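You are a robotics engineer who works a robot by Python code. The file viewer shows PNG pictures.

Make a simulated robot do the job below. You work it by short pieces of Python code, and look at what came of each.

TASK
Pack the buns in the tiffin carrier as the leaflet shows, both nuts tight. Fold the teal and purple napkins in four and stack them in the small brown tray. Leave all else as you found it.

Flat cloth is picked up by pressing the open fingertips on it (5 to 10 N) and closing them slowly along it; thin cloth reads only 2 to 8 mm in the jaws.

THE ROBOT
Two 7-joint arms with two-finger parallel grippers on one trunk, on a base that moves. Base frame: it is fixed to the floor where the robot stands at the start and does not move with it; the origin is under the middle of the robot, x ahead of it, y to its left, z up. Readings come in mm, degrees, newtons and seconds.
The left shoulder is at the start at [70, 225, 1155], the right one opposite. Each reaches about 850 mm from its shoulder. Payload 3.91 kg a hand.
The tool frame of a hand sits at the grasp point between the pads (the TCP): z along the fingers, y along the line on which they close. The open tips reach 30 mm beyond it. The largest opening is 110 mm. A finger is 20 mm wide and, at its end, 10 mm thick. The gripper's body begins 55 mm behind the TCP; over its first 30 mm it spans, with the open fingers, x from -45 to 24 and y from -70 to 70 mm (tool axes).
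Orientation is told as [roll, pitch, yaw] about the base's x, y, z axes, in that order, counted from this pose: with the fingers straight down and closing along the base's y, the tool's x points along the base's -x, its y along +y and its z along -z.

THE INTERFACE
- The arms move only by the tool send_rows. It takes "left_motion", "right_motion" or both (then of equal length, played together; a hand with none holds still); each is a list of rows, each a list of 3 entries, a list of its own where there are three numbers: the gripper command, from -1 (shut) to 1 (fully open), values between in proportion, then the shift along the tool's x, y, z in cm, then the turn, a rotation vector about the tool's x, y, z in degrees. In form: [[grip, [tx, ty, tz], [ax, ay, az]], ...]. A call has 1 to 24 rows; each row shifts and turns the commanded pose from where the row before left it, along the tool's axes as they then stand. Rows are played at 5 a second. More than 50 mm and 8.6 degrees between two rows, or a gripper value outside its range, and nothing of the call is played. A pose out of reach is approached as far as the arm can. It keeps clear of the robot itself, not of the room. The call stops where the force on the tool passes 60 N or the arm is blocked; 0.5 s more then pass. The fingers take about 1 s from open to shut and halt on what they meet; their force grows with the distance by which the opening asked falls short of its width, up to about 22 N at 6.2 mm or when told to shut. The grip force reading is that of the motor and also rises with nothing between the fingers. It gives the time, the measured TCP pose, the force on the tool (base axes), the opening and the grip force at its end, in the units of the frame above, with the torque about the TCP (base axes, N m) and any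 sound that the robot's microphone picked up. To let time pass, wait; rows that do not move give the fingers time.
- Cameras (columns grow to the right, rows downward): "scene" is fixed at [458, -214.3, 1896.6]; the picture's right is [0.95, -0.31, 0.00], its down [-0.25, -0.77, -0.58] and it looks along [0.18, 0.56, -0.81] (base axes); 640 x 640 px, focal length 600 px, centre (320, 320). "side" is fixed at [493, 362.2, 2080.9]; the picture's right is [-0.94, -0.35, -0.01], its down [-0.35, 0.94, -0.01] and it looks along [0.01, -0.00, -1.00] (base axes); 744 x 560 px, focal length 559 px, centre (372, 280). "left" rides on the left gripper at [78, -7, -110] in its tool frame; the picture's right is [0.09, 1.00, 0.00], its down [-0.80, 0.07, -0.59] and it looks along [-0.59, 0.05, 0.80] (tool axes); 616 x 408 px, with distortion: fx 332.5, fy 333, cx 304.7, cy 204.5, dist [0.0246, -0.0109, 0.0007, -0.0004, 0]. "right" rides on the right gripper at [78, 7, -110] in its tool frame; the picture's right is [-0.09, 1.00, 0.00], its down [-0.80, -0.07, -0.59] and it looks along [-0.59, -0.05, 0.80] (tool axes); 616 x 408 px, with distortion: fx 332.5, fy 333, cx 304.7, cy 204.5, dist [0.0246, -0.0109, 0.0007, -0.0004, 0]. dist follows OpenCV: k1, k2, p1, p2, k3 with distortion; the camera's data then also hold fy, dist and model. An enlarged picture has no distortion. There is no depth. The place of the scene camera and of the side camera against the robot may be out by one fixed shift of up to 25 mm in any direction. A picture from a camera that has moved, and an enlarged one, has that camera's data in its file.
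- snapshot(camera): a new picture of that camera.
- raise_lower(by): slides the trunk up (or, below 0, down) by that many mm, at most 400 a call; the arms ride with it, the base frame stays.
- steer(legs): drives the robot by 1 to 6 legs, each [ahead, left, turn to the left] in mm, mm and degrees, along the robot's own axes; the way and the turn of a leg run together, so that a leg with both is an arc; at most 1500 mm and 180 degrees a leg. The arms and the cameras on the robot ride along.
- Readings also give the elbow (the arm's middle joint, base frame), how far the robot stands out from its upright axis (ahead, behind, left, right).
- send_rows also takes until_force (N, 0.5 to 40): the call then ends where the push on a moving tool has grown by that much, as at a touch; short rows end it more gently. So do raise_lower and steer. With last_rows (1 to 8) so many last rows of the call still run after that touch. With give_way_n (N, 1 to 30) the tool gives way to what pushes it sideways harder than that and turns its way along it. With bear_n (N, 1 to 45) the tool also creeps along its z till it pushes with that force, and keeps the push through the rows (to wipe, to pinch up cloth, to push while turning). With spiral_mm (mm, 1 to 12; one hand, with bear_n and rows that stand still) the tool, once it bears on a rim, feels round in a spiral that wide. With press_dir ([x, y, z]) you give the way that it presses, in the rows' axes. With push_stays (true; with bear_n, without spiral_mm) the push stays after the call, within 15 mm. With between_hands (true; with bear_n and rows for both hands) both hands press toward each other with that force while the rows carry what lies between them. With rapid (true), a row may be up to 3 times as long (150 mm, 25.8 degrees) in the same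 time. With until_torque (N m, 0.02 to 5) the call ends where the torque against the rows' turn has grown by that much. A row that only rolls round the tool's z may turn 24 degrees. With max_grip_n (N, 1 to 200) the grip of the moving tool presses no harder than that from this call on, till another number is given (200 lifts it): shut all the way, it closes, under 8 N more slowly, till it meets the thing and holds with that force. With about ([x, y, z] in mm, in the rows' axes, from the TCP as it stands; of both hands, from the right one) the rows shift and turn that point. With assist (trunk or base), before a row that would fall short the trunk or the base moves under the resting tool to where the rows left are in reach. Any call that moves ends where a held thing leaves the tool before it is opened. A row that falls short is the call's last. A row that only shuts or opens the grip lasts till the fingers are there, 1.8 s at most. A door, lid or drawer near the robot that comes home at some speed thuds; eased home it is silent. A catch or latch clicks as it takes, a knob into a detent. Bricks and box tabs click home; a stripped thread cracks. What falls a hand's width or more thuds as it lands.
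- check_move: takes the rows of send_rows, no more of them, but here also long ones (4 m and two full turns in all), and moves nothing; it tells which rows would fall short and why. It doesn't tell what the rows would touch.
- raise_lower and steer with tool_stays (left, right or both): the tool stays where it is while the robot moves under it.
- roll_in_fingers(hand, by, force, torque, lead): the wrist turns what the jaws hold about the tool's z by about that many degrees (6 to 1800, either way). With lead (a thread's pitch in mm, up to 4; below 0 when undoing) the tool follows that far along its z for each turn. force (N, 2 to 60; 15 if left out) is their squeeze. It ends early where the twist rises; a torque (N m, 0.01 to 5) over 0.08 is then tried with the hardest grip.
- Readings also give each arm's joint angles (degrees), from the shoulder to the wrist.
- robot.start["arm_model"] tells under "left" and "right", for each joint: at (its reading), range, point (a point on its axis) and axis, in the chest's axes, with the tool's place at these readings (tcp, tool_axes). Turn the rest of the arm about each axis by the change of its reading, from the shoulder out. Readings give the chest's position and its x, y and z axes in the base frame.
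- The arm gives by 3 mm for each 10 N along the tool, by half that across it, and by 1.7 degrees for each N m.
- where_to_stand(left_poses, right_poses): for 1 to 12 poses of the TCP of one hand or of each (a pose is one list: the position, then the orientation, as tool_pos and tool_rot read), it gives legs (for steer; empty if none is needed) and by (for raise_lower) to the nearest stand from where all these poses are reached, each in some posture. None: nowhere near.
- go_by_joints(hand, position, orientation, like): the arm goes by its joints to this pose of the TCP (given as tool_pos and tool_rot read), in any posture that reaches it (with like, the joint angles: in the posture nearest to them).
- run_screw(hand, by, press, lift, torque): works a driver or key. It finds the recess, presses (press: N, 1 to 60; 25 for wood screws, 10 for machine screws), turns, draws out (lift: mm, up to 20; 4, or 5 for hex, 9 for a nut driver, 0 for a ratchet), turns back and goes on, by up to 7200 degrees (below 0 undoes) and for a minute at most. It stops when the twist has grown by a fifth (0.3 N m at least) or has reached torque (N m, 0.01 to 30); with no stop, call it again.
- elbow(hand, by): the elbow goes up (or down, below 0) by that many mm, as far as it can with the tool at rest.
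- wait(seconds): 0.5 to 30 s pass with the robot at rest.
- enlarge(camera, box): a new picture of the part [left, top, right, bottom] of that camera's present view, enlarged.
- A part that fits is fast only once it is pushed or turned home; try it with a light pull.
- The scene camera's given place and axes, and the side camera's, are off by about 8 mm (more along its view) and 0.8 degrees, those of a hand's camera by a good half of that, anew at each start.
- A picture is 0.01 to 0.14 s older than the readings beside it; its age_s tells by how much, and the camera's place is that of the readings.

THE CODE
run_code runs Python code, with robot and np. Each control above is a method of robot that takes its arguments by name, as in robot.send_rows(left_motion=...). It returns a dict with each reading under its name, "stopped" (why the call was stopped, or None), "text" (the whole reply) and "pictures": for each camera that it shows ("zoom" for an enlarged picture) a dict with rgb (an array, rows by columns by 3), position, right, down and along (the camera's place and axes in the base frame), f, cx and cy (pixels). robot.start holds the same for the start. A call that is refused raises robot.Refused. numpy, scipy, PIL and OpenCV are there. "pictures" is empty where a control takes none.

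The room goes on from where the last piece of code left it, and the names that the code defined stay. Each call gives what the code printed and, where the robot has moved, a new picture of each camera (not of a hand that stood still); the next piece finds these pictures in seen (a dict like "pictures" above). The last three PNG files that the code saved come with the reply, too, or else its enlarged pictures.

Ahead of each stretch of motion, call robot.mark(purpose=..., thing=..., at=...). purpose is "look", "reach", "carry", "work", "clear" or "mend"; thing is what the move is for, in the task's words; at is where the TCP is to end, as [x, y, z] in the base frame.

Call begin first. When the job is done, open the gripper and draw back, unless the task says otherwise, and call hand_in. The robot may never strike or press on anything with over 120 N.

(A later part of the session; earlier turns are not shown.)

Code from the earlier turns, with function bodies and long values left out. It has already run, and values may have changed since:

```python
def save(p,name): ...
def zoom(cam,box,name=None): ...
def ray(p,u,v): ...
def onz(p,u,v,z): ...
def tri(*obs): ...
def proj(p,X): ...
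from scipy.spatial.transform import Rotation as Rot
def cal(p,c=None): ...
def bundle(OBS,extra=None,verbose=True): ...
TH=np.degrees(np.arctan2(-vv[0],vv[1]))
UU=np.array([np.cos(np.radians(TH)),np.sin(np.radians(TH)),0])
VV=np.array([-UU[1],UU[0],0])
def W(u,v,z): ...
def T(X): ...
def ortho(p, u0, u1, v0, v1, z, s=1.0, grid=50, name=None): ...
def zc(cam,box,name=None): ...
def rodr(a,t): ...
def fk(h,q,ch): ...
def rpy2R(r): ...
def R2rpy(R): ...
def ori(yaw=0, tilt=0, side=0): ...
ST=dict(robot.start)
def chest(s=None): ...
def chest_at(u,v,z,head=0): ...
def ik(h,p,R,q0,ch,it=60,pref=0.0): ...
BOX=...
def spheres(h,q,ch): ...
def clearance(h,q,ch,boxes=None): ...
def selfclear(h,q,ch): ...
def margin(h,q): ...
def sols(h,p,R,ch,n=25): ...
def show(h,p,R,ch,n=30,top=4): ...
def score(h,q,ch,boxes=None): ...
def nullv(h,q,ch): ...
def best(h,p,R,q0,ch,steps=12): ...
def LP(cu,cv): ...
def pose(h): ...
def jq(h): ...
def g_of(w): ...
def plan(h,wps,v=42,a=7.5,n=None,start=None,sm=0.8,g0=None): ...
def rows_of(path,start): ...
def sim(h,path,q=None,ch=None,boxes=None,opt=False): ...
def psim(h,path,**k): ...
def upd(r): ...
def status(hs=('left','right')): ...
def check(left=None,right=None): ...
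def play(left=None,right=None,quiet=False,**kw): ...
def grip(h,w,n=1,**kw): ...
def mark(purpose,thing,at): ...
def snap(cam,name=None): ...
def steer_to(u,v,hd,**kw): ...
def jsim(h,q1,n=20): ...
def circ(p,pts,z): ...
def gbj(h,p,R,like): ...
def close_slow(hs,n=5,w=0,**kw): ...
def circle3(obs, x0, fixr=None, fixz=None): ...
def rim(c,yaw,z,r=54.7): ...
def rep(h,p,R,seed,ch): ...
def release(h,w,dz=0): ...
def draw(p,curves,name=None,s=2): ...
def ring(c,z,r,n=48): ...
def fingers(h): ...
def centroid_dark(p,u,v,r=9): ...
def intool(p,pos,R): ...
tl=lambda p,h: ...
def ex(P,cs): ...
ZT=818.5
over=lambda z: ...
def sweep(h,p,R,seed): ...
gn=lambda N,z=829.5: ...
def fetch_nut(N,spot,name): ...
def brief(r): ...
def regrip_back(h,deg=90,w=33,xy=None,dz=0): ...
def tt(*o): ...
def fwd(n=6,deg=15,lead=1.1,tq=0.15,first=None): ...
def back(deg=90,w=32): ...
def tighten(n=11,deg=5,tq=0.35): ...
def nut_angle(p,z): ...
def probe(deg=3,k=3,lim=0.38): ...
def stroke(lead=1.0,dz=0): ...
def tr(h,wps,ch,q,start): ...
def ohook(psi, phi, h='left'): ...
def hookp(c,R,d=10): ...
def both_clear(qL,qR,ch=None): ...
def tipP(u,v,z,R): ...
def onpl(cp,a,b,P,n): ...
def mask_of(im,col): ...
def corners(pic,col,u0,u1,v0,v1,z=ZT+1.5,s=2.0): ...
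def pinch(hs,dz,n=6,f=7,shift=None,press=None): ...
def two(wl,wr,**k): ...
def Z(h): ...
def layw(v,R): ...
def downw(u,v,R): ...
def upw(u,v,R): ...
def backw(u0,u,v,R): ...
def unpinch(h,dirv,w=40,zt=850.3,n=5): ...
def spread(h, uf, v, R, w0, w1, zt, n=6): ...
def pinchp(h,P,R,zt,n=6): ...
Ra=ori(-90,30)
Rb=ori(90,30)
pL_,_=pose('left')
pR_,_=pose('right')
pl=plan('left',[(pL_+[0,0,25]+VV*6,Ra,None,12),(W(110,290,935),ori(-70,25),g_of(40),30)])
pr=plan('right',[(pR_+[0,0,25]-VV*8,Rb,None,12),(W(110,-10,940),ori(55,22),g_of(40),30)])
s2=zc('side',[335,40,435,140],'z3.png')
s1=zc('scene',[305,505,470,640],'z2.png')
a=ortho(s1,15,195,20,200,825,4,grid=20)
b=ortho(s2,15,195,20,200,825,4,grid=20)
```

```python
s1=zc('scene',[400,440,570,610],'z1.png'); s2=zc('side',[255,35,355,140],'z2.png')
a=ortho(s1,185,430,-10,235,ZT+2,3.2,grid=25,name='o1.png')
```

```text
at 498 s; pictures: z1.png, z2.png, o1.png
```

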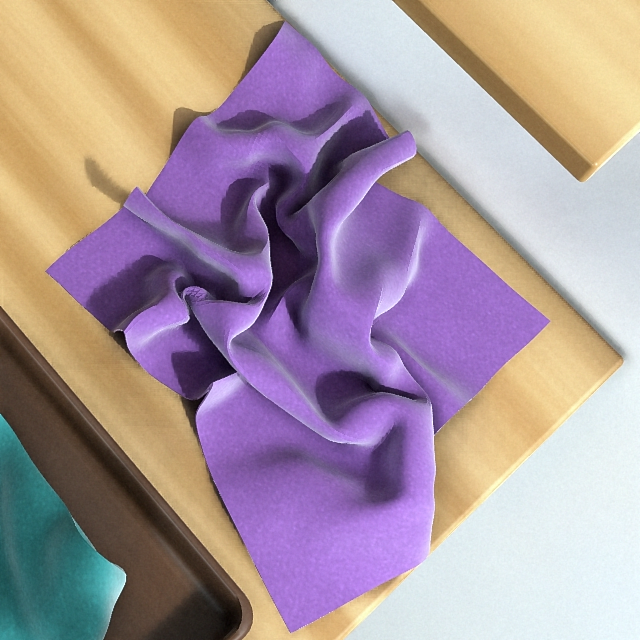

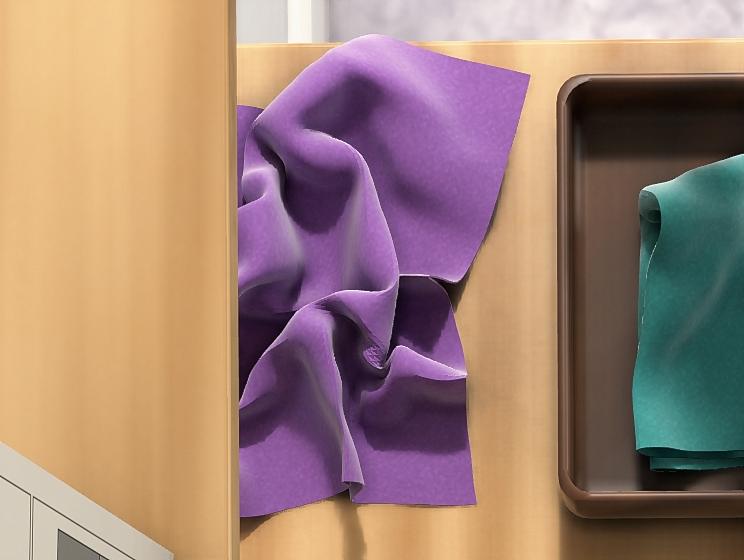

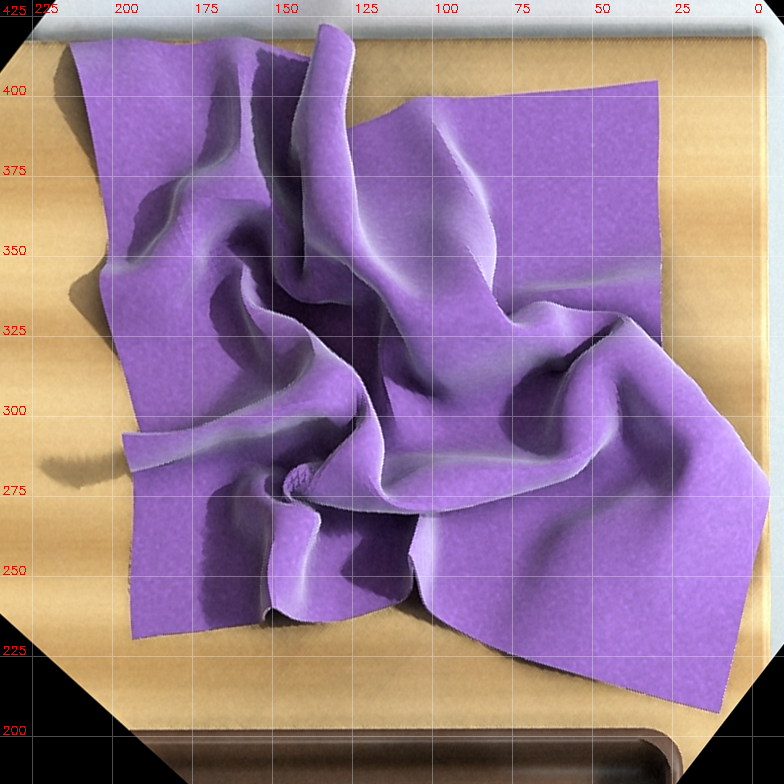

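```python
def lean(R,l): return Rot.from_rotvec(VV*np.radians(-l)).as_matrix()@R
BOX2=dict(BOX); BOX2['carrier']=([300,333,818],[406,492,1025])
print('corners',tt((s1,46,271),(s2,476,505)),tt((s1,291,632),(s2,530,73)))
ch=chest()
for tl,tr_ in ((20,20),(25,20),(28,25)):
    RLp=ori(-85,tl); RRp=ori(75,tr_); RL2=ori(-90,tl); RR2=ori(90,tr_)
    wl=[(tipP(254,170,850,RLp),RLp,None),(tipP(254,170,825,RLp),RLp,None)]
    wr=[(tipP(237,29,850,RRp),RRp,None),(tipP(237,29,825,RRp),RRp,None)]
    for h,w,R2,vs in (('left',wl,RL2,(188,230,290,456)),('right',wr,RR2,(25,45,102,268))):
        pa=plan(h,w); s=sim(h,pa,boxes=BOX2); print(tl,tr_,h,'pick',s['q'],s['clear'],s['margin'],s['err'])
        w2=[(tipP(u,v,825+hh,lean(R2,l)),lean(R2,l),None) for (u,hh,l),v in zip(((235,40,12),(212,140,22),(190,255,22),(50,250,0)),vs)]
        pb=plan(h,w2,start=pa[-1][:2],g0=-1); s=sim(h,pb,q=s['qs'][-1],boxes=BOX2); print('      lift',s['q'],s['clear'],s['margin'],s['err'])
```

```text
corners (array([231.6, 194.1, 816.9]), [0.4, 0.4]) (array([208. ,  10.3, 819.4]), [0.1, 0.1])
20 20 left pick [77, -18, -140, 11, -37, 46, 82] (25, 'shelf', 10, 5) 5 0.4
      lift [100, 67, -79, 126, -84, 20, 78] (25, 'shelf', 10, 2) 0 0.4
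20 20 right pick [79, 5, -147, 14, -27, 64, 55] (58, 'shelf', 12, 4) 0 3.2
      lift [120, 28, -109, 103, -60, 34, 68] (38, 'shelf', 17, 8) 0 0.3
25 20 left pick [79, -10, -123, 22, -41, 34, 72] (30, 'shelf', 10, 5) 13 0.4
      lift [116, 72, -98, 128, -73, 24, 77] (37, 'shelf', 16, 7) 11 0.4
25 20 right pick [79, 5, -147, 14, -27, 64, 55] (58, 'shelf', 12, 4) 0 3.2
      lift [120, 28, -109, 103, -60, 34, 68] (38, 'shelf', 17, 8) 0 0.3
28 25 left pick [79, -5, -119, 28, -38, 30, 71] (33, 'carrier', 13, 7) 18 0.3
      lift [119, 75, -103, 128, -69, 24, 76] (37, 'carrier', 15, 0) 15 0.4
28 25 right pick [75, 6, -147, 9, -18, 69, 60] (67, 'shelf', 12, 4) 0 1.3
      lift [109, 33, -96, 102, -68, 30, 63] (38, 'shelf', 17, 8) 2 0.5
at 498 s; pictures: none, as the robot has not moved
```

```python
c0,Rc0=chest(); print(T(c0))
tl,tr_=25,22
RLp=ori(-85,tl); RRp=ori(75,tr_); RL2=ori(-90,tl); RR2=ori(90,tr_)
for du,dv,dz in ((0,0,-45),(35,0,0),(35,-20,0),(30,-20,-20)):
    ch=(c0+UU*du+VV*dv+[0,0,dz],Rc0); print(du,dv,dz)
    for h,P,R_ in (('left',tipP(254,170,825,RLp),RLp),('right',tipP(237,29,825,RRp),RRp),('left',tipP(190,290,1080,lean(RL2,22)),lean(RL2,22)),('right',tipP(190,102,1080,lean(RR2,22)),lean(RR2,22)),
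                   ('left',tipP(50,462,1060,RL2),RL2),('right',tipP(50,262,1060,RR2),RR2),('right',tipP(190,262,910,RR2),RR2),
                   ('left',tipP(135,362,824,ori(-180,10)),ori(-180,10)),('right',tipP(55,362,826,ori(0,30)),ori(0,30)),('left',tipP(165,150,960,ori(-90,10)),ori(-90,10)),('right',tipP(165,70,960,ori(90,30)),ori(90,30)),('left',tipP(50,150,850,lean(ori(-90,10),25)),lean(ori(-90,10),25)),('right',tipP(50,70,850,lean(ori(90,30),25)),lean(ori(90,30),25))):
        q,s=best(h,P,R_,[90,25,-115,85,-50,15,70],ch); print('   ',h,np.round(T(P)),np.round(q).astype(int).tolist(),round(margin(h,q)),clearance(h,q,ch,BOX2),selfclear(h,q,ch))
```

```text
[-378.5  386.  1248.8]
0 0 -45
    left [253. 183. 852.] [88, -4, -125, 37, -38, 33, 81] 19 (34, 'carrier', 13) 159
    right [234.  18. 853.] [84, 7, -141, 18, -40, 64, 44] 6 (74, 'shelf', 12) 178
    left [ 180.  303. 1105.] [118, 37, -103, 102, -60, 6, 79] 24 (40, 'shelf', 16) 198
    right [ 180.   91. 1106.] [120, 38, -113, 81, -57, 32, 35] 27 (40, 'shelf', 17) 226
    left [  50.  475. 1087.] [143, 70, -123, 128, -67, 31, 79] 16 (73, 'lwall', 3) 157
    right [  50.  251. 1088.] [129, 29, -116, 104, -53, 41, 71] 31 (138, 'shelf', 17) 172
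    right [190. 251. 938.] [104, 7, -123, 62, -48, 42, 53] 24 (41, 'shelf', 13) 173
    left [140. 362. 854.] [100, 16, -126, 77, -62, 26, -14] 21 (31, 'carrier', 15) 192
    right [ 40. 362. 852.] [73, 5, -95, 100, -79, -48, 166] 5 (76, 'table', 17) 109
    left [165. 155. 990.] [105, -11, -113, 46, -70, 31, 76] 12 (49, 'shelf', 11) 142
    right [165.  55. 986.] [107, 26, -125, 56, -63, 56, 23] 21 (38, 'shelf', 13) 210
    left [ 38. 155. 877.] [94, -8, -110, 86, -68, -22, 106] 15 (85, 'table', 17) 151
    right [ 39.  55. 874.] [85, 69, -107, 105, -38, 14, 15] 39 (77, 'table', 16) 263
35 0 0
    left [253. 183. 852.] [81, 0, -114, 43, -43, 20, 73] 23 (36, 'carrier', 15) 161
    right [234.  18. 853.] [81, 14, -123, 25, -54, 47, 28] 23 (53, 'shelf', 12) 188
    left [ 180.  303. 1105.] [114, 39, -104, 110, -58, -1, 84] 26 (40, 'shelf', 16) 187
    right [ 180.   91. 1106.] [117, 46, -114, 93, -54, 25, 37] 30 (40, 'shelf', 17) 246
    left [  50.  475. 1087.] [104, 77, -86, 135, -75, 21, 79] 9 (60, 'lwall', 3) 135
    right [  50.  251. 1088.] [125, 34, -115, 113, -52, 33, 73] 31 (138, 'shelf', 17) 170
    right [190. 251. 938.] [97, 13, -116, 70, -52, 30, 50] 31 (41, 'shelf', 13) 190
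    left [140. 362. 854.] [94, 18, -123, 82, -60, 18, -11] 24 (30, 'carrier', 15) 197
    right [ 40. 362. 852.] [65, 7, -98, 101, -76, -56, 164] 8 (76, 'table', 16) 75
    left [165. 155. 990.] [101, -6, -110, 58, -67, 22, 83] 17 (51, 'shelf', 11) 151
    right [165.  55. 986.] [105, 35, -125, 69, -55, 48, 29] 22 (39, 'shelf', 13) 230
    left [ 38. 155. 877.] [84, -9, -109, 85, -69, -31, 107] 14 (85, 'table', 17) 130
    right [ 39.  55. 874.] [80, 72, -110, 107, -31, 12, 11] 37 (77, 'table', 16) 236
35 -20 0
    left [253. 183. 852.] [85, 4, -120, 50, -37, 21, 79] 27 (35, 'carrier', 13) 170
    right [234.  18. 853.] [82, 15, -120, 31, -54, 42, 30] 27 (53, 'shelf', 12) 191
    left [ 180.  303. 1105.] [115, 42, -104, 113, -58, -1, 82] 26 (40, 'shelf', 16) 188
    right [ 180.   91. 1106.] [117, 45, -113, 94, -53, 23, 40] 31 (40, 'shelf', 17) 242
    left [  50.  475. 1087.] [113, 81, -95, 136, -75, 23, 76] 8 (70, 'lwall', 3) 137
    right [  50.  251. 1088.] [122, 31, -112, 112, -53, 31, 75] 31 (138, 'shelf', 17) 167
    right [190. 251. 938.] [101, 10, -122, 71, -45, 32, 57] 25 (42, 'shelf', 13) 182
    left [140. 362. 854.] [95, 22, -124, 84, -60, 17, -13] 23 (30, 'carrier', 15) 204
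    right [ 40. 362. 852.] [64, 3, -97, 98, -77, -57, 165] 7 (76, 'table', 16) 70
    left [165. 155. 990.] [104, -2, -114, 66, -62, 24, 87] 21 (53, 'shelf', 11) 154
    right [165.  55. 986.] [105, 34, -123, 71, -55, 46, 31] 24 (39, 'shelf', 13) 229
    left [ 38. 155. 877.] [88, -7, -112, 91, -68, -30, 110] 16 (85, 'table', 17) 123
    right [ 39.  55. 874.] [79, 71, -110, 109, -30, 9, 13] 35 (77, 'table', 16) 223
30 -20 -20
    left [253. 183. 852.] [89, 4, -123, 52, -35, 24, 83] 24 (34, 'carrier', 13) 172
    right [234.  18. 853.] [84, 15, -120, 32, -56, 43, 30] 27 (53, 'shelf', 12) 192
    left [ 180.  303. 1105.] [117, 42, -103, 111, -60, 2, 82] 24 (40, 'shelf', 16) 188
    right [ 180.   91. 1106.] [119, 43, -112, 92, -55, 26, 40] 29 (40, 'shelf', 17) 239
    left [  50.  475. 1087.] [128, 80, -107, 134, -74, 27, 77] 10 (72, 'lwall', 3) 142
    right [  50.  251. 1088.] [127, 30, -114, 111, -50, 35, 76] 33 (138, 'shelf', 17) 162
    right [190. 251. 938.] [102, 10, -121, 71, -46, 34, 57] 26 (42, 'shelf', 13) 180
    left [140. 362. 854.] [98, 21, -125, 85, -61, 20, -12] 22 (31, 'carrier', 15) 203
    right [ 40. 362. 852.] [67, 2, -96, 99, -81, -54, 169] 3 (76, 'table', 16) 75
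    left [165. 155. 990.] [106, -3, -114, 65, -63, 26, 87] 20 (53, 'shelf', 11) 151
    right [165.  55. 986.] [107, 33, -123, 70, -56, 48, 31] 24 (39, 'shelf', 13) 226
    left [ 38. 155. 877.] [92, -7, -112, 92, -68, -26, 112] 16 (85, 'table', 17) 123
    right [ 39.  55. 874.] [82, 71, -109, 110, -33, 9, 15] 34 (77, 'table', 16) 227
at 498 s; pictures: none, as the robot has not moved
```

```python
mark('reach','purple napkin near corners',tipP(237,29,825,RRp))
steer_to(-350,371,ST['robot x, y, heading'][2]-TH)
pl=plan('left',[(tipP(235,185,880,RLp),RLp,g_of(27)),(tipP(254,170,850,RLp),RLp,None,20),(tipP(254,170,840,RLp),RLp,None,10)])
pr=plan('right',[(tipP(228,24,875,RRp),RRp,g_of(30)),(tipP(237,29,850,RRp),RRp,None,20),(tipP(237,29,840,RRp),RRp,None,10)])
sl=psim('left',pl,boxes=BOX2); sr=psim('right',pr,boxes=BOX2); print(both_clear(sl['qs'][-1],sr['qs'][-1])); check(left=pl,right=pr)
r=play(left=pl,right=pr)
def foot(h,z=ZT+1):
    p,R=pose(h); w=ST[h+'_width']/2; P=[p+R@np.array([x,y,30]) for x in (10,-10) for y in (-w-10,-w,w,w+10)]
    return np.array([[a[0],a[1],z] for a in P])
a=zc('left',[190,50,410,220]); draw(a,[foot('left')],'z1.png'); b=zc('right',[190,50,410,220]); draw(b,[foot('right')],'z2.png')
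```

```text
leg [31.4 -7.2  0. ]
None [-348.3  370.9 1248.7] [113.3, 30.6, 5.8]
left 8 {'q': [84, 4, -114, 48, -43, 20, 74], 'clear': (9, 'shelf', 10, 3), 'margin': 27, 'err': np.float64(0.4)}
right 8 {'q': [87, 16, -129, 37, -46, 47, 39], 'clear': (40, 'shelf', 12, 4), 'margin': 18, 'err': np.float64(0.5)}
115
every row is in reach
stopped: None ["left joints allow a turn about the tool's z of: [270.0, -190.0]", "right joints allow a turn about the tool's z of: [150.0, -230.0]"]
left T [253.1 182.3 867.6] rpy [  0.2 -25.  -85. ] w 27.2 gf 0.0 F [2.5 1.  2.6] M [0.07, 0.42, -0.16] q [85, 4, -114, 49, -43, 19, 75] (27, 'shelf', 10)
right T [233.3  18.3 868.8] rpy [ -0.2 -22.1  74.8] w 30.1 gf 0.1 F [ 1.3  1.7 -4.3] M [-0.07, -0.2, 0.31] q [87, 18, -127, 39, -46, 44, 39] (50, 'shelf', 12)
at 502 s; pictures: scene, right, left, side, z1.png, z2.png
```

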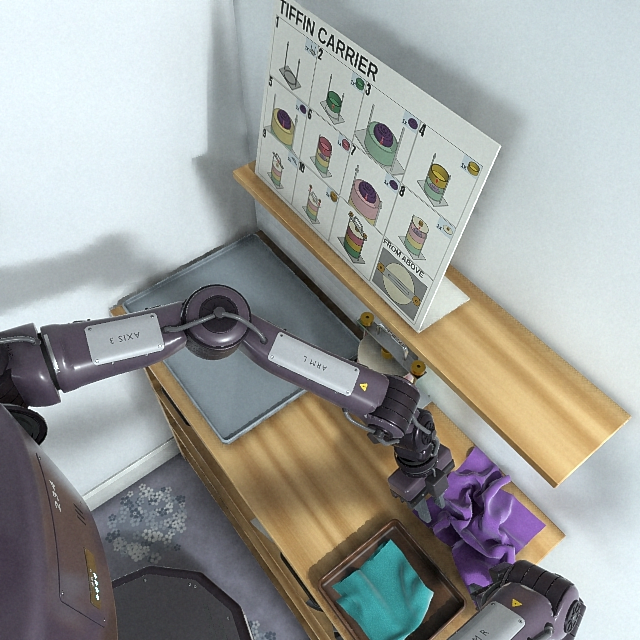

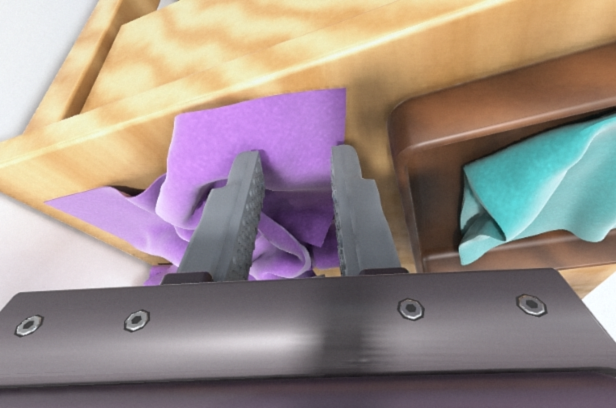

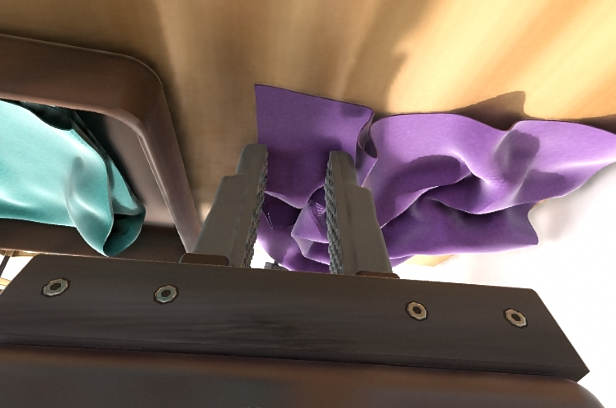

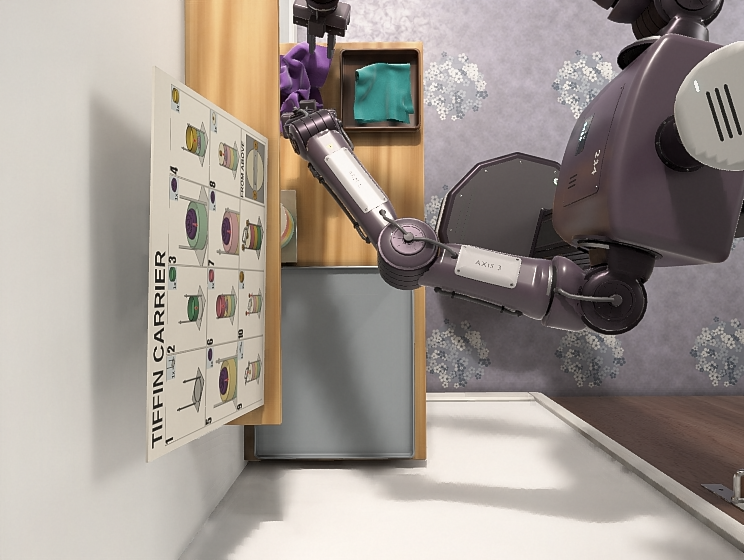

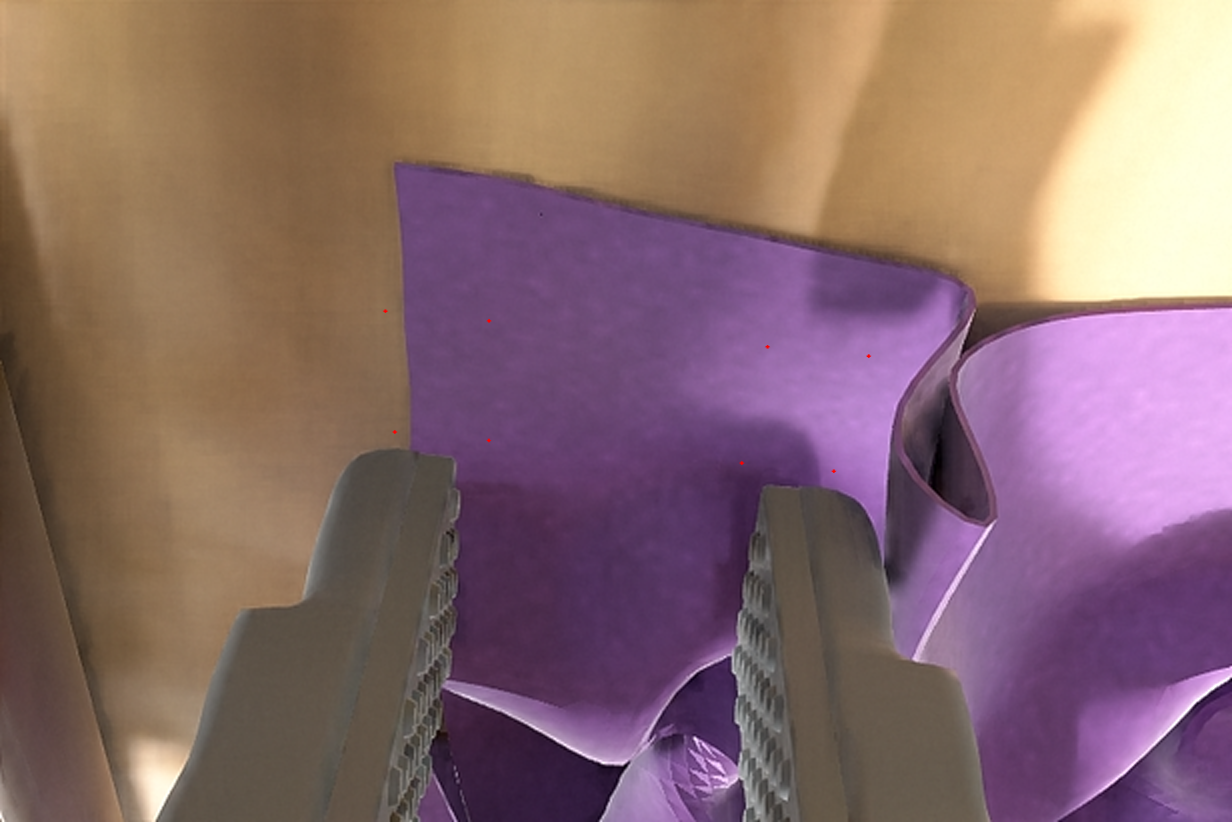

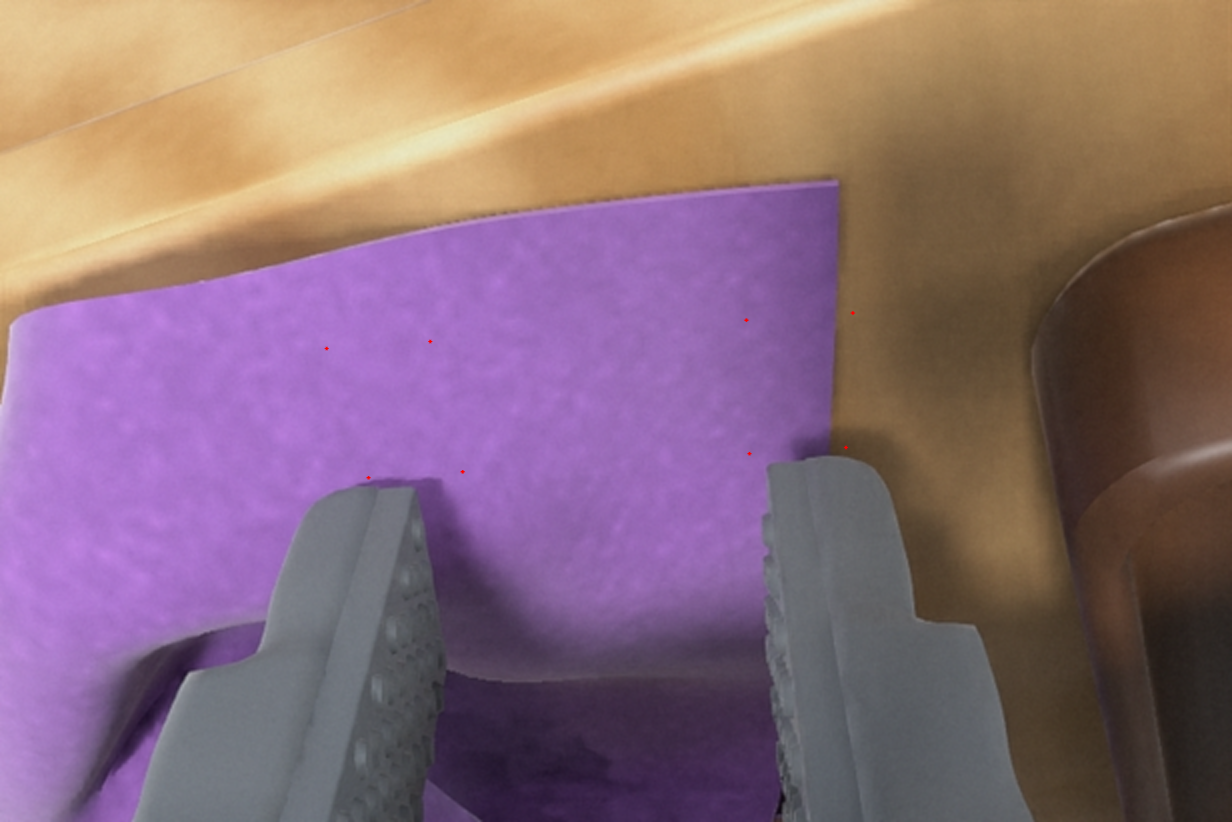

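```python
pL_,_=pose('left'); pR_,_=pose('right')
yl=RLp[:,1]*np.sign(RLp[:,1]@UU); yr=RRp[:,1]*np.sign(RRp[:,1]@UU)
tl_=T(pL_+RLp[:,2]*30+yl*4.5); tr2=T(pR_+RRp[:,2]*30+yr*4.5); print(tl_,tr2)
pl=plan('left',[(tipP(tl_[0],tl_[1],829,RLp),RLp,g_of(31),5)],sm=0.4); pr=plan('right',[(tipP(tr2[0],tr2[1],828.5,RRp),RRp,g_of(34),5)],sm=0.4)
play(left=pl,right=pr,quiet=True)
r=pinch(['left','right'],dict(left=3.5,right=3.5),f=6,press=True)
a=zc('left',[220,70,380,200],'z1.png'); b=zc('right',[220,70,380,200],'z2.png')
```

```text
[258.7 170.1 840.4] [240.6  27.9 841. ]
None
left T [257.3 183.2 852.9] rpy [ -0.1 -25.4 -85.1] w 1.9 gf 22.5 F [3.1 1.3 6.4] M [-0.04, 0.48, -0.27] q [82, 2, -115, 44, -42, 21, 73] (41, 'shelf', 10)
right T [239.5  17.3 852.6] rpy [ -0.1 -21.8  75.5] w 2.2 gf 21.7 F [1.6 0.2 7.8] M [-0.32, -0.09, 0.4] q [84, 13, -131, 30, -44, 50, 39] (58, 'shelf', 12)
at 509 s; pictures: scene, right, left, side, z1.png, z2.png
```

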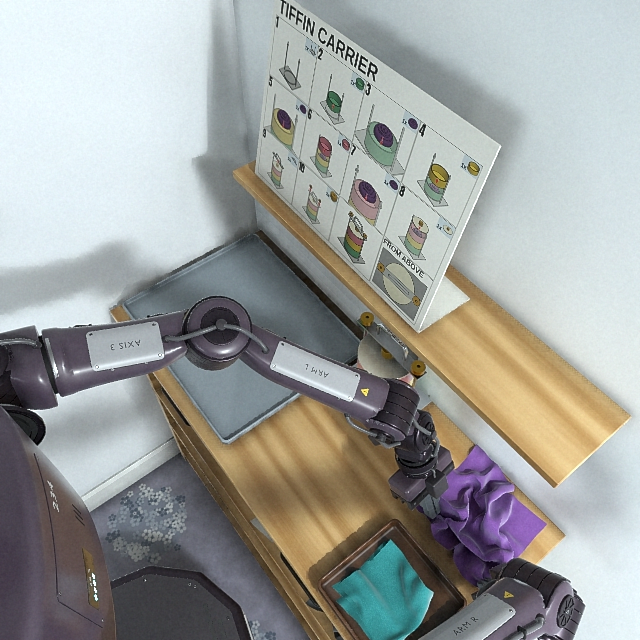

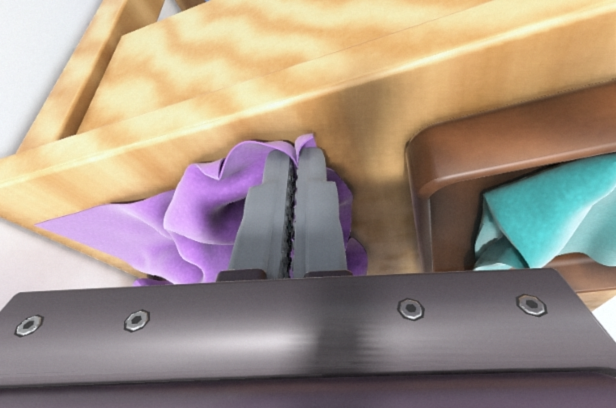

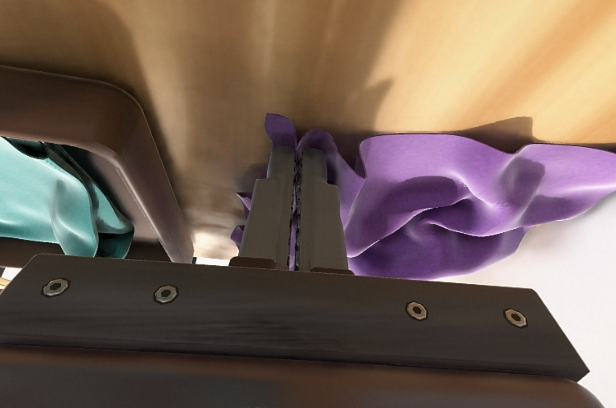

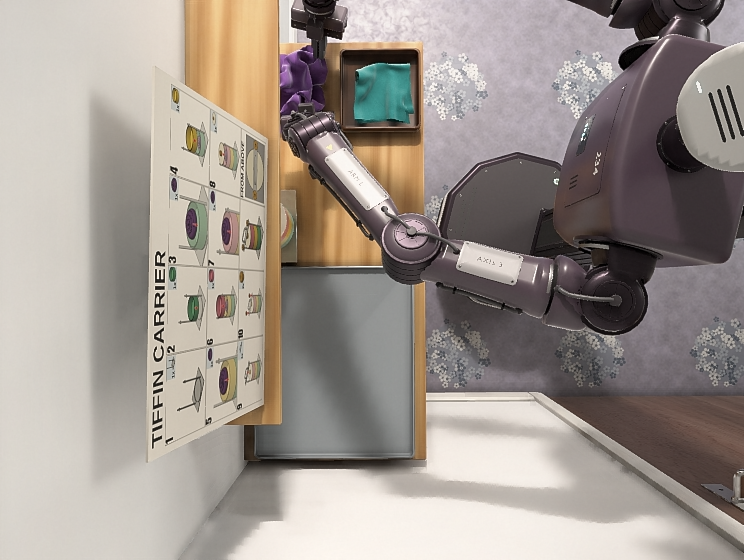

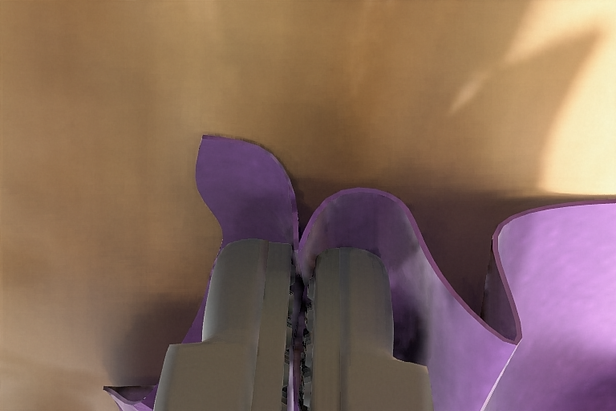

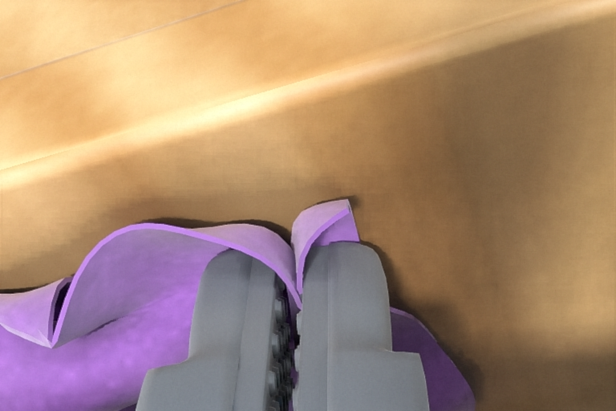

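```python
def tipnow(h):
    p,R=pose(h); return T(p+R[:,2]*30)
print(tipnow('left'),tipnow('right'))
def wpts(R2,L,Rp): 
    out=[]
    for i,(u,v,hh,l,sp) in enumerate(L):
        R=lean(R2 if i else Rp,l); out.append((tipP(u,v,825+hh,R),R,None,sp))
    return out
wl=wpts(RL2,[(243,178,22,13,12),(225,200,70,22,20),(210,238,150,24,26),(200,290,255,24,28),(150,440,255,14,34),(52,456,245,0,30)],RLp)
wr=wpts(RR2,[(232,26,22,13,12),(225,28,70,22,20),(210,50,150,24,26),(200,102,255,24,28),(150,252,255,14,34),(52,268,245,0,30)],RRp)
# common timing for both hands
def timed(wl,wr):
    a=[];b=[];pl_=pose('left');pr_=pose('right')
    for x,y in zip(wl,wr):
        d=max(np.linalg.norm(x[0]-pl_[0])/x[3],np.linalg.norm(y[0]-pr_[0])/y[3],np.degrees(Rot.from_matrix(pl_[1].T@x[1]).magnitude())/7,np.degrees(Rot.from_matrix(pr_[1].T@y[1]).magnitude())/7,0.3)
        a.append((x[0],x[1],x[2],999,d)); b.append((y[0],y[1],y[2],999,d)); pl_=x[:2]; pr_=y[:2]
    return a,b
pl,pr=two(*timed(wl,wr))
sl=psim('left',pl,boxes=BOX2); sr=psim('right',pr,boxes=BOX2); print(min(both_clear(a,b) for a,b in zip(sl['qs'],sr['qs'])))
print([round(float(np.linalg.norm(a[0]+a[1][:,2]*30-b[0]-b[1][:,2]*30))) for a,b in zip(pl,pr)])
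check(left=pl,right=pr)
```

```text
[258.3 170.3 825.8] [242.3  28.  824.7]
left 23 {'q': [124, 77, -106, 134, -72, 24, 78], 'clear': (33, 'shelf', 16, 12), 'margin': 10, 'err': np.float64(0.4)}
right 23 {'q': [113, 32, -100, 109, -65, 29, 70], 'clear': (33, 'shelf', 17, 12), 'margin': 18, 'err': np.float64(0.2)}
118
[144, 147, 151, 155, 162, 169, 174, 179, 184, 187, 188, 188, 188, 188, 188, 188, 188, 188, 188, 188, 188, 188, 188]
every row is in reach
at 509 s; pictures: scene, side
```

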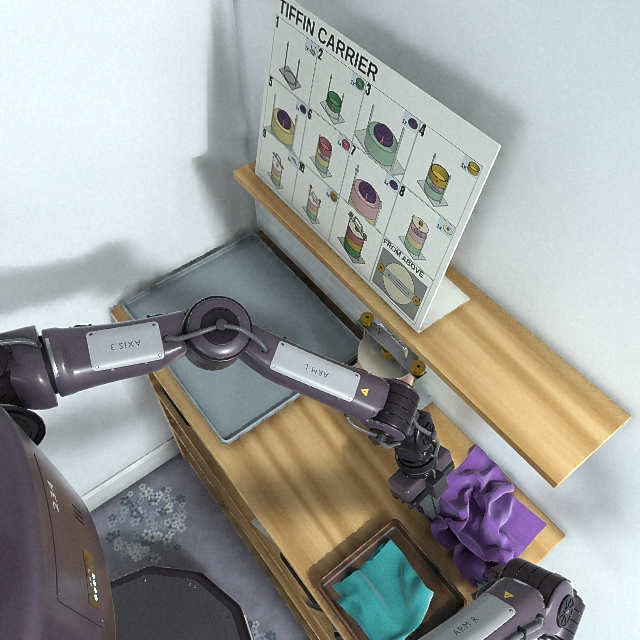

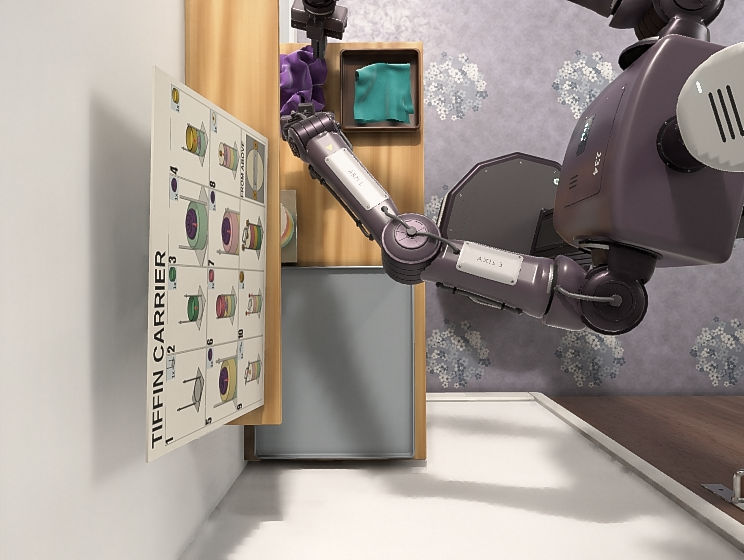

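```python
mark('carry','purple napkin',pr[-1][0])
r=play(left=pl,right=pr)
s1=zc('scene',[190,340,410,600],'z1.png'); s2=zc('side',[340,110,470,290],'z2.png')
```

```text
stopped: None ["left joints allow a turn about the tool's z of: [250.0, -90.0]", "right joints allow a turn about the tool's z of: [100.0, -260.0]"]
left T [  50.6  465.7 1096.7] rpy [  0.1 -24.4 -90. ] w 1.8 gf 21.6 F [ 1.5 -0.3  1.2] M [0.29, 0.41, -0.15] q [122, 76, -103, 135, -72, 24, 80] (73, 'lwall', 3)
right T [  51.7  257.  1094.1] rpy [  0.1 -22.   89.9] w 2.1 gf 21.5 F [ 1.3  1.1 -2.8] M [-0.19, -0.06, 0.1] q [113, 33, -100, 110, -64, 28, 70] (139, 'shelf', 17)
at 515 s; pictures: scene, right, left, side, z1.png, z2.png
```

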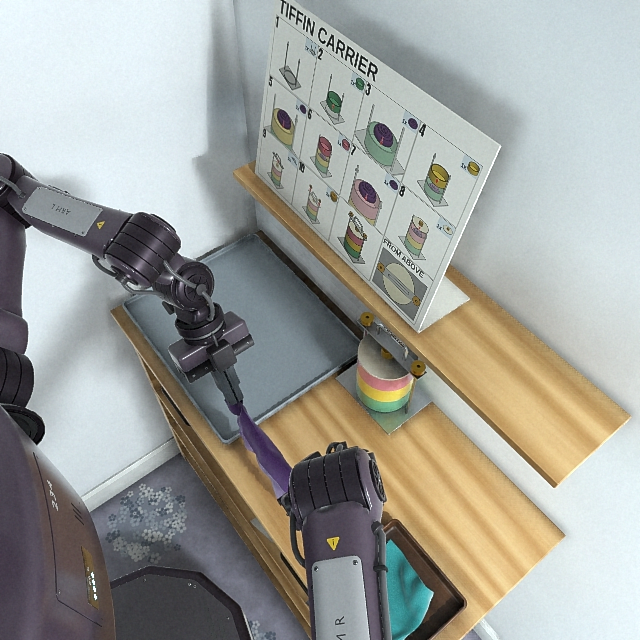

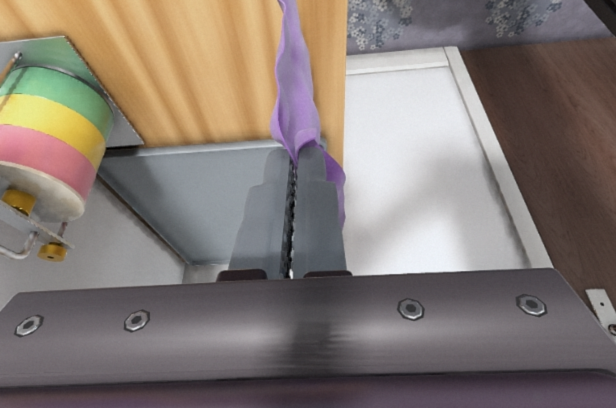

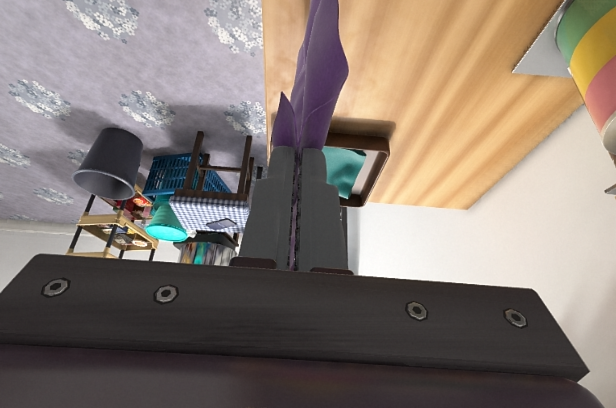

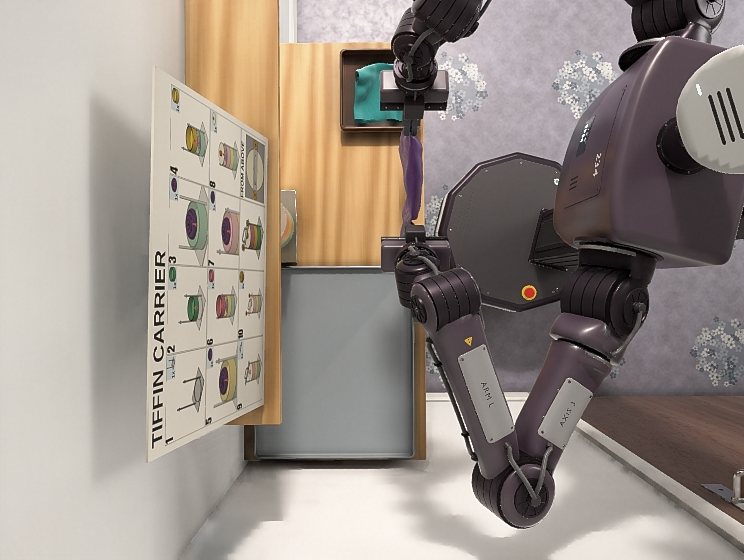

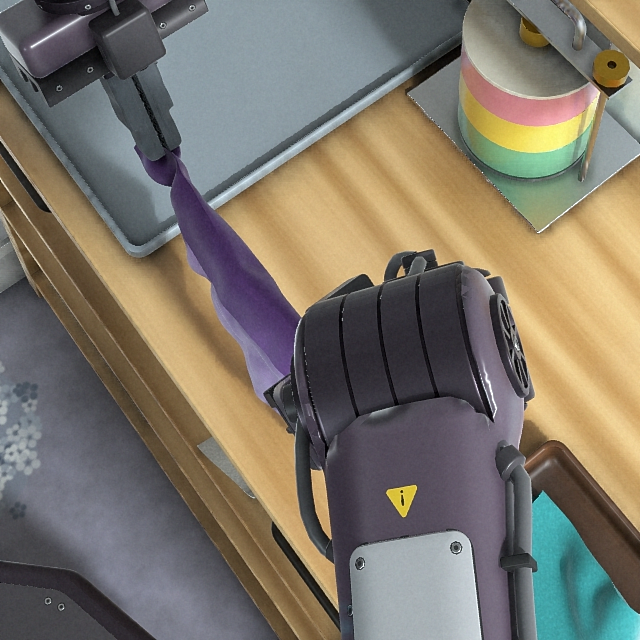

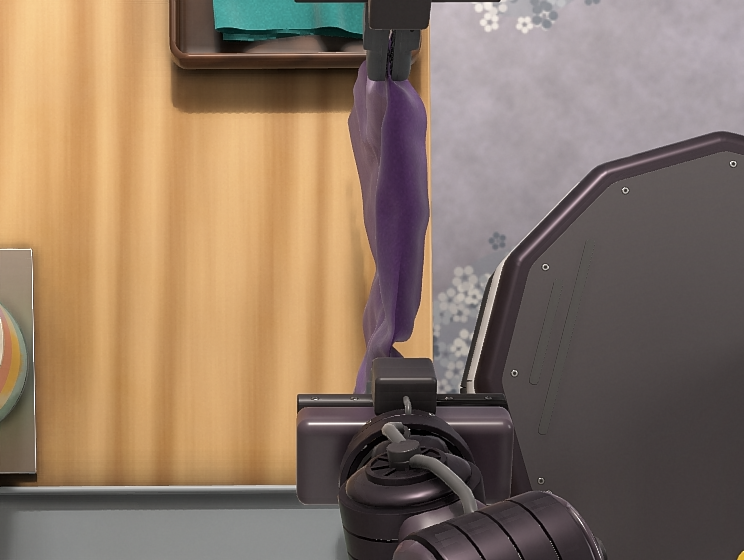

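```python
mark('work','purple napkin',tipP(52,261,1066,RR2))
pl,pr=two([(tipP(52,462,1066,RL2),RL2,None,4)],[(tipP(52,261,1066,RR2),RR2,None,4)],sm=0.5)
r=play(left=pl,right=pr)
s1=zc('scene',[215,380,335,520],'z1.png'); s2=zc('side',[365,120,455,250],'z2.png')
```

```text
stopped: None ["left joints allow a turn about the tool's z of: [250.0, -90.0]", "right joints allow a turn about the tool's z of: [110.0, -260.0]"]
left T [  51.9  475.3 1092.6] rpy [  0.1 -25.5 -90. ] w 1.8 gf 22.1 F [ 3.7 -3.2  2.6] M [0.22, 0.52, -0.34] q [121, 79, -103, 135, -72, 24, 77] (66, 'lwall', 3)
right T [  51.9  251.2 1093.6] rpy [  0.1 -22.2  90. ] w 2.1 gf 22.4 F [ 2.1  4.3 -2.2] M [-0.18, 0.1, 0.22] q [113, 34, -100, 110, -65, 28, 69] (139, 'shelf', 17)
at 517 s; pictures: scene, right, left, side, z1.png, z2.png
```

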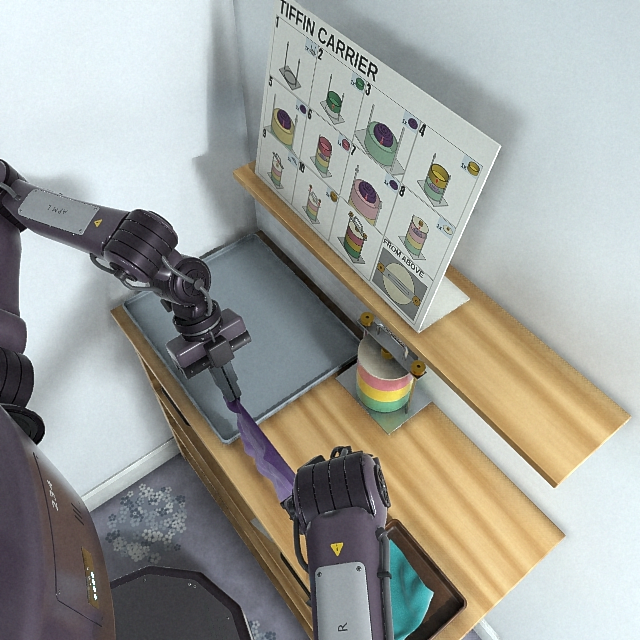

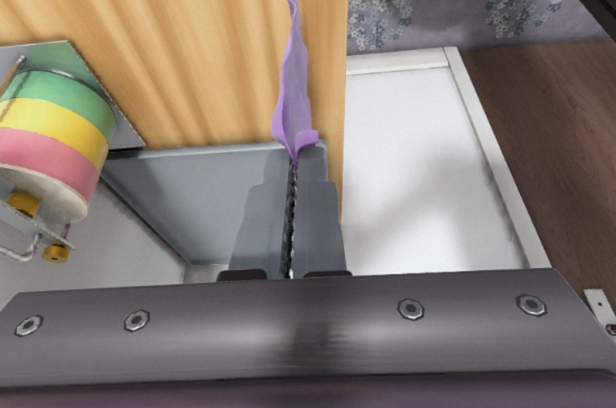

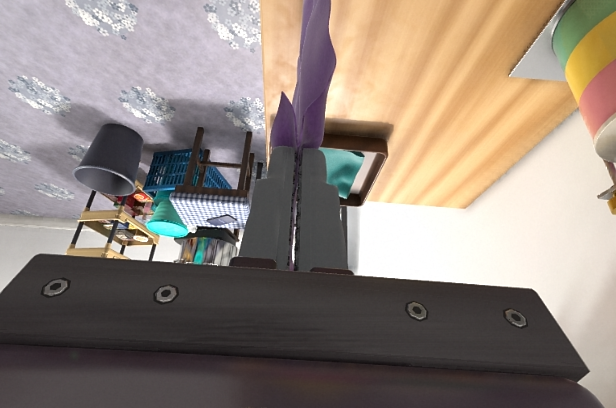

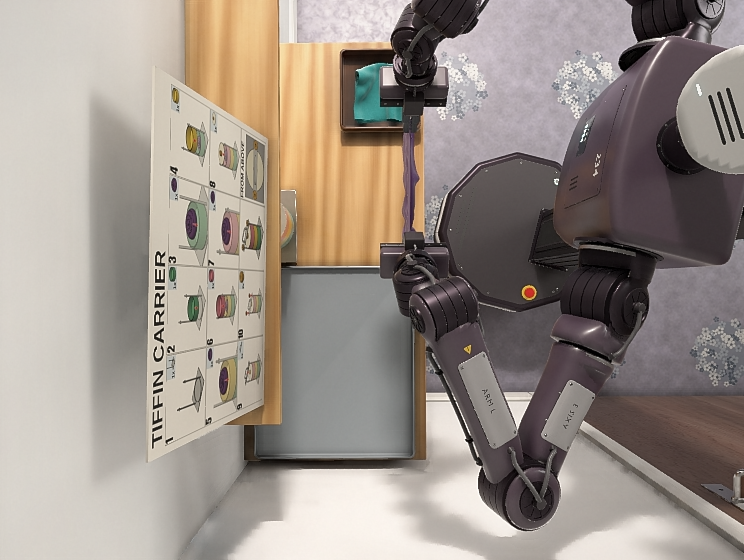

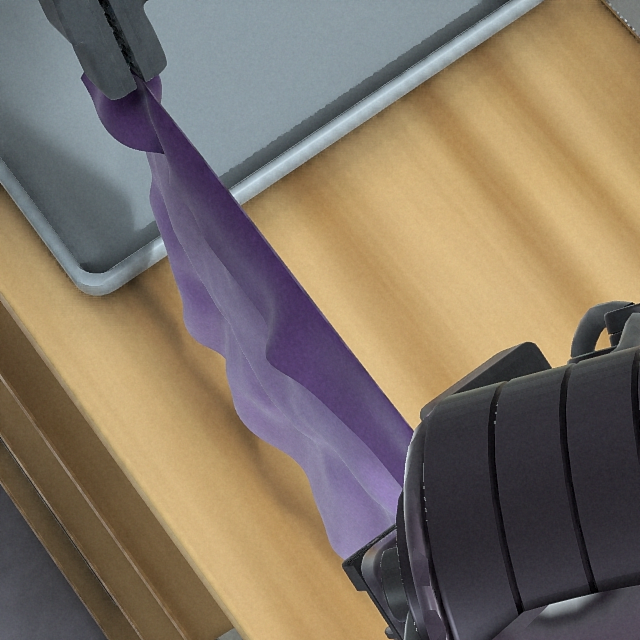

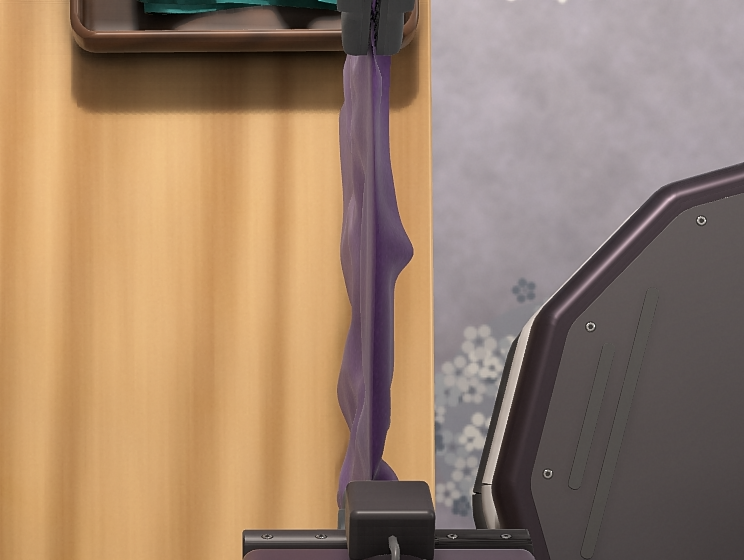

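```python
def lw(v,R): return [(tipP(u,v,825.3+h,R),R,None,sp) for u,h,sp in ((30,226,10),(38,208,10),(166,94,20),(100,50,16))]
pl,pr=two(lw(461,RL2),lw(263,RR2))
sl=psim('left',pl,boxes=BOX2); sr=psim('right',pr,boxes=BOX2); check(left=pl,right=pr)
mark('work','purple napkin',tipP(80,263,826,RR2))
r=play(left=pl,right=pr)
s2=zc('side',[325,125,445,285]); im=ortho(s2,-20,220,200,540,ZT+3,2.4,name='o1.png')
```

```text
left 21 {'q': [97, 69, -120, 116, -46, 5, 59], 'clear': (56, 'shelf', 10, 14), 'margin': 6, 'err': np.float64(0.5)}
right 21 {'q': [93, 24, -113, 91, -50, 15, 56], 'clear': (61, 'shelf', 13, 13), 'margin': 20, 'err': np.float64(0.5)}
every row is in reach
stopped: None ["left joints allow a turn about the tool's z of: [230.0, -110.0]", "right joints allow a turn about the tool's z of: [130.0, -250.0]"]
left T [ 98.9 473.7 901.8] rpy [ -0.1 -25.  -89.9] w 1.8 gf 21.9 F [ 2.3 -2.9  1.8] M [0.28, 0.42, -0.2] q [98, 69, -121, 118, -46, 4, 60] (96, 'lwall', 3)
right T [ 99.8 250.7 903.5] rpy [ -0.1 -21.9  90.1] w 2.1 gf 22.2 F [ 2.2  3.6 -2.7] M [-0.09, 0.12, 0.18] q [94, 25, -114, 93, -50, 15, 56] (122, 'shelf', 12)
at 522 s; pictures: scene, right, left, side, o1.png
```

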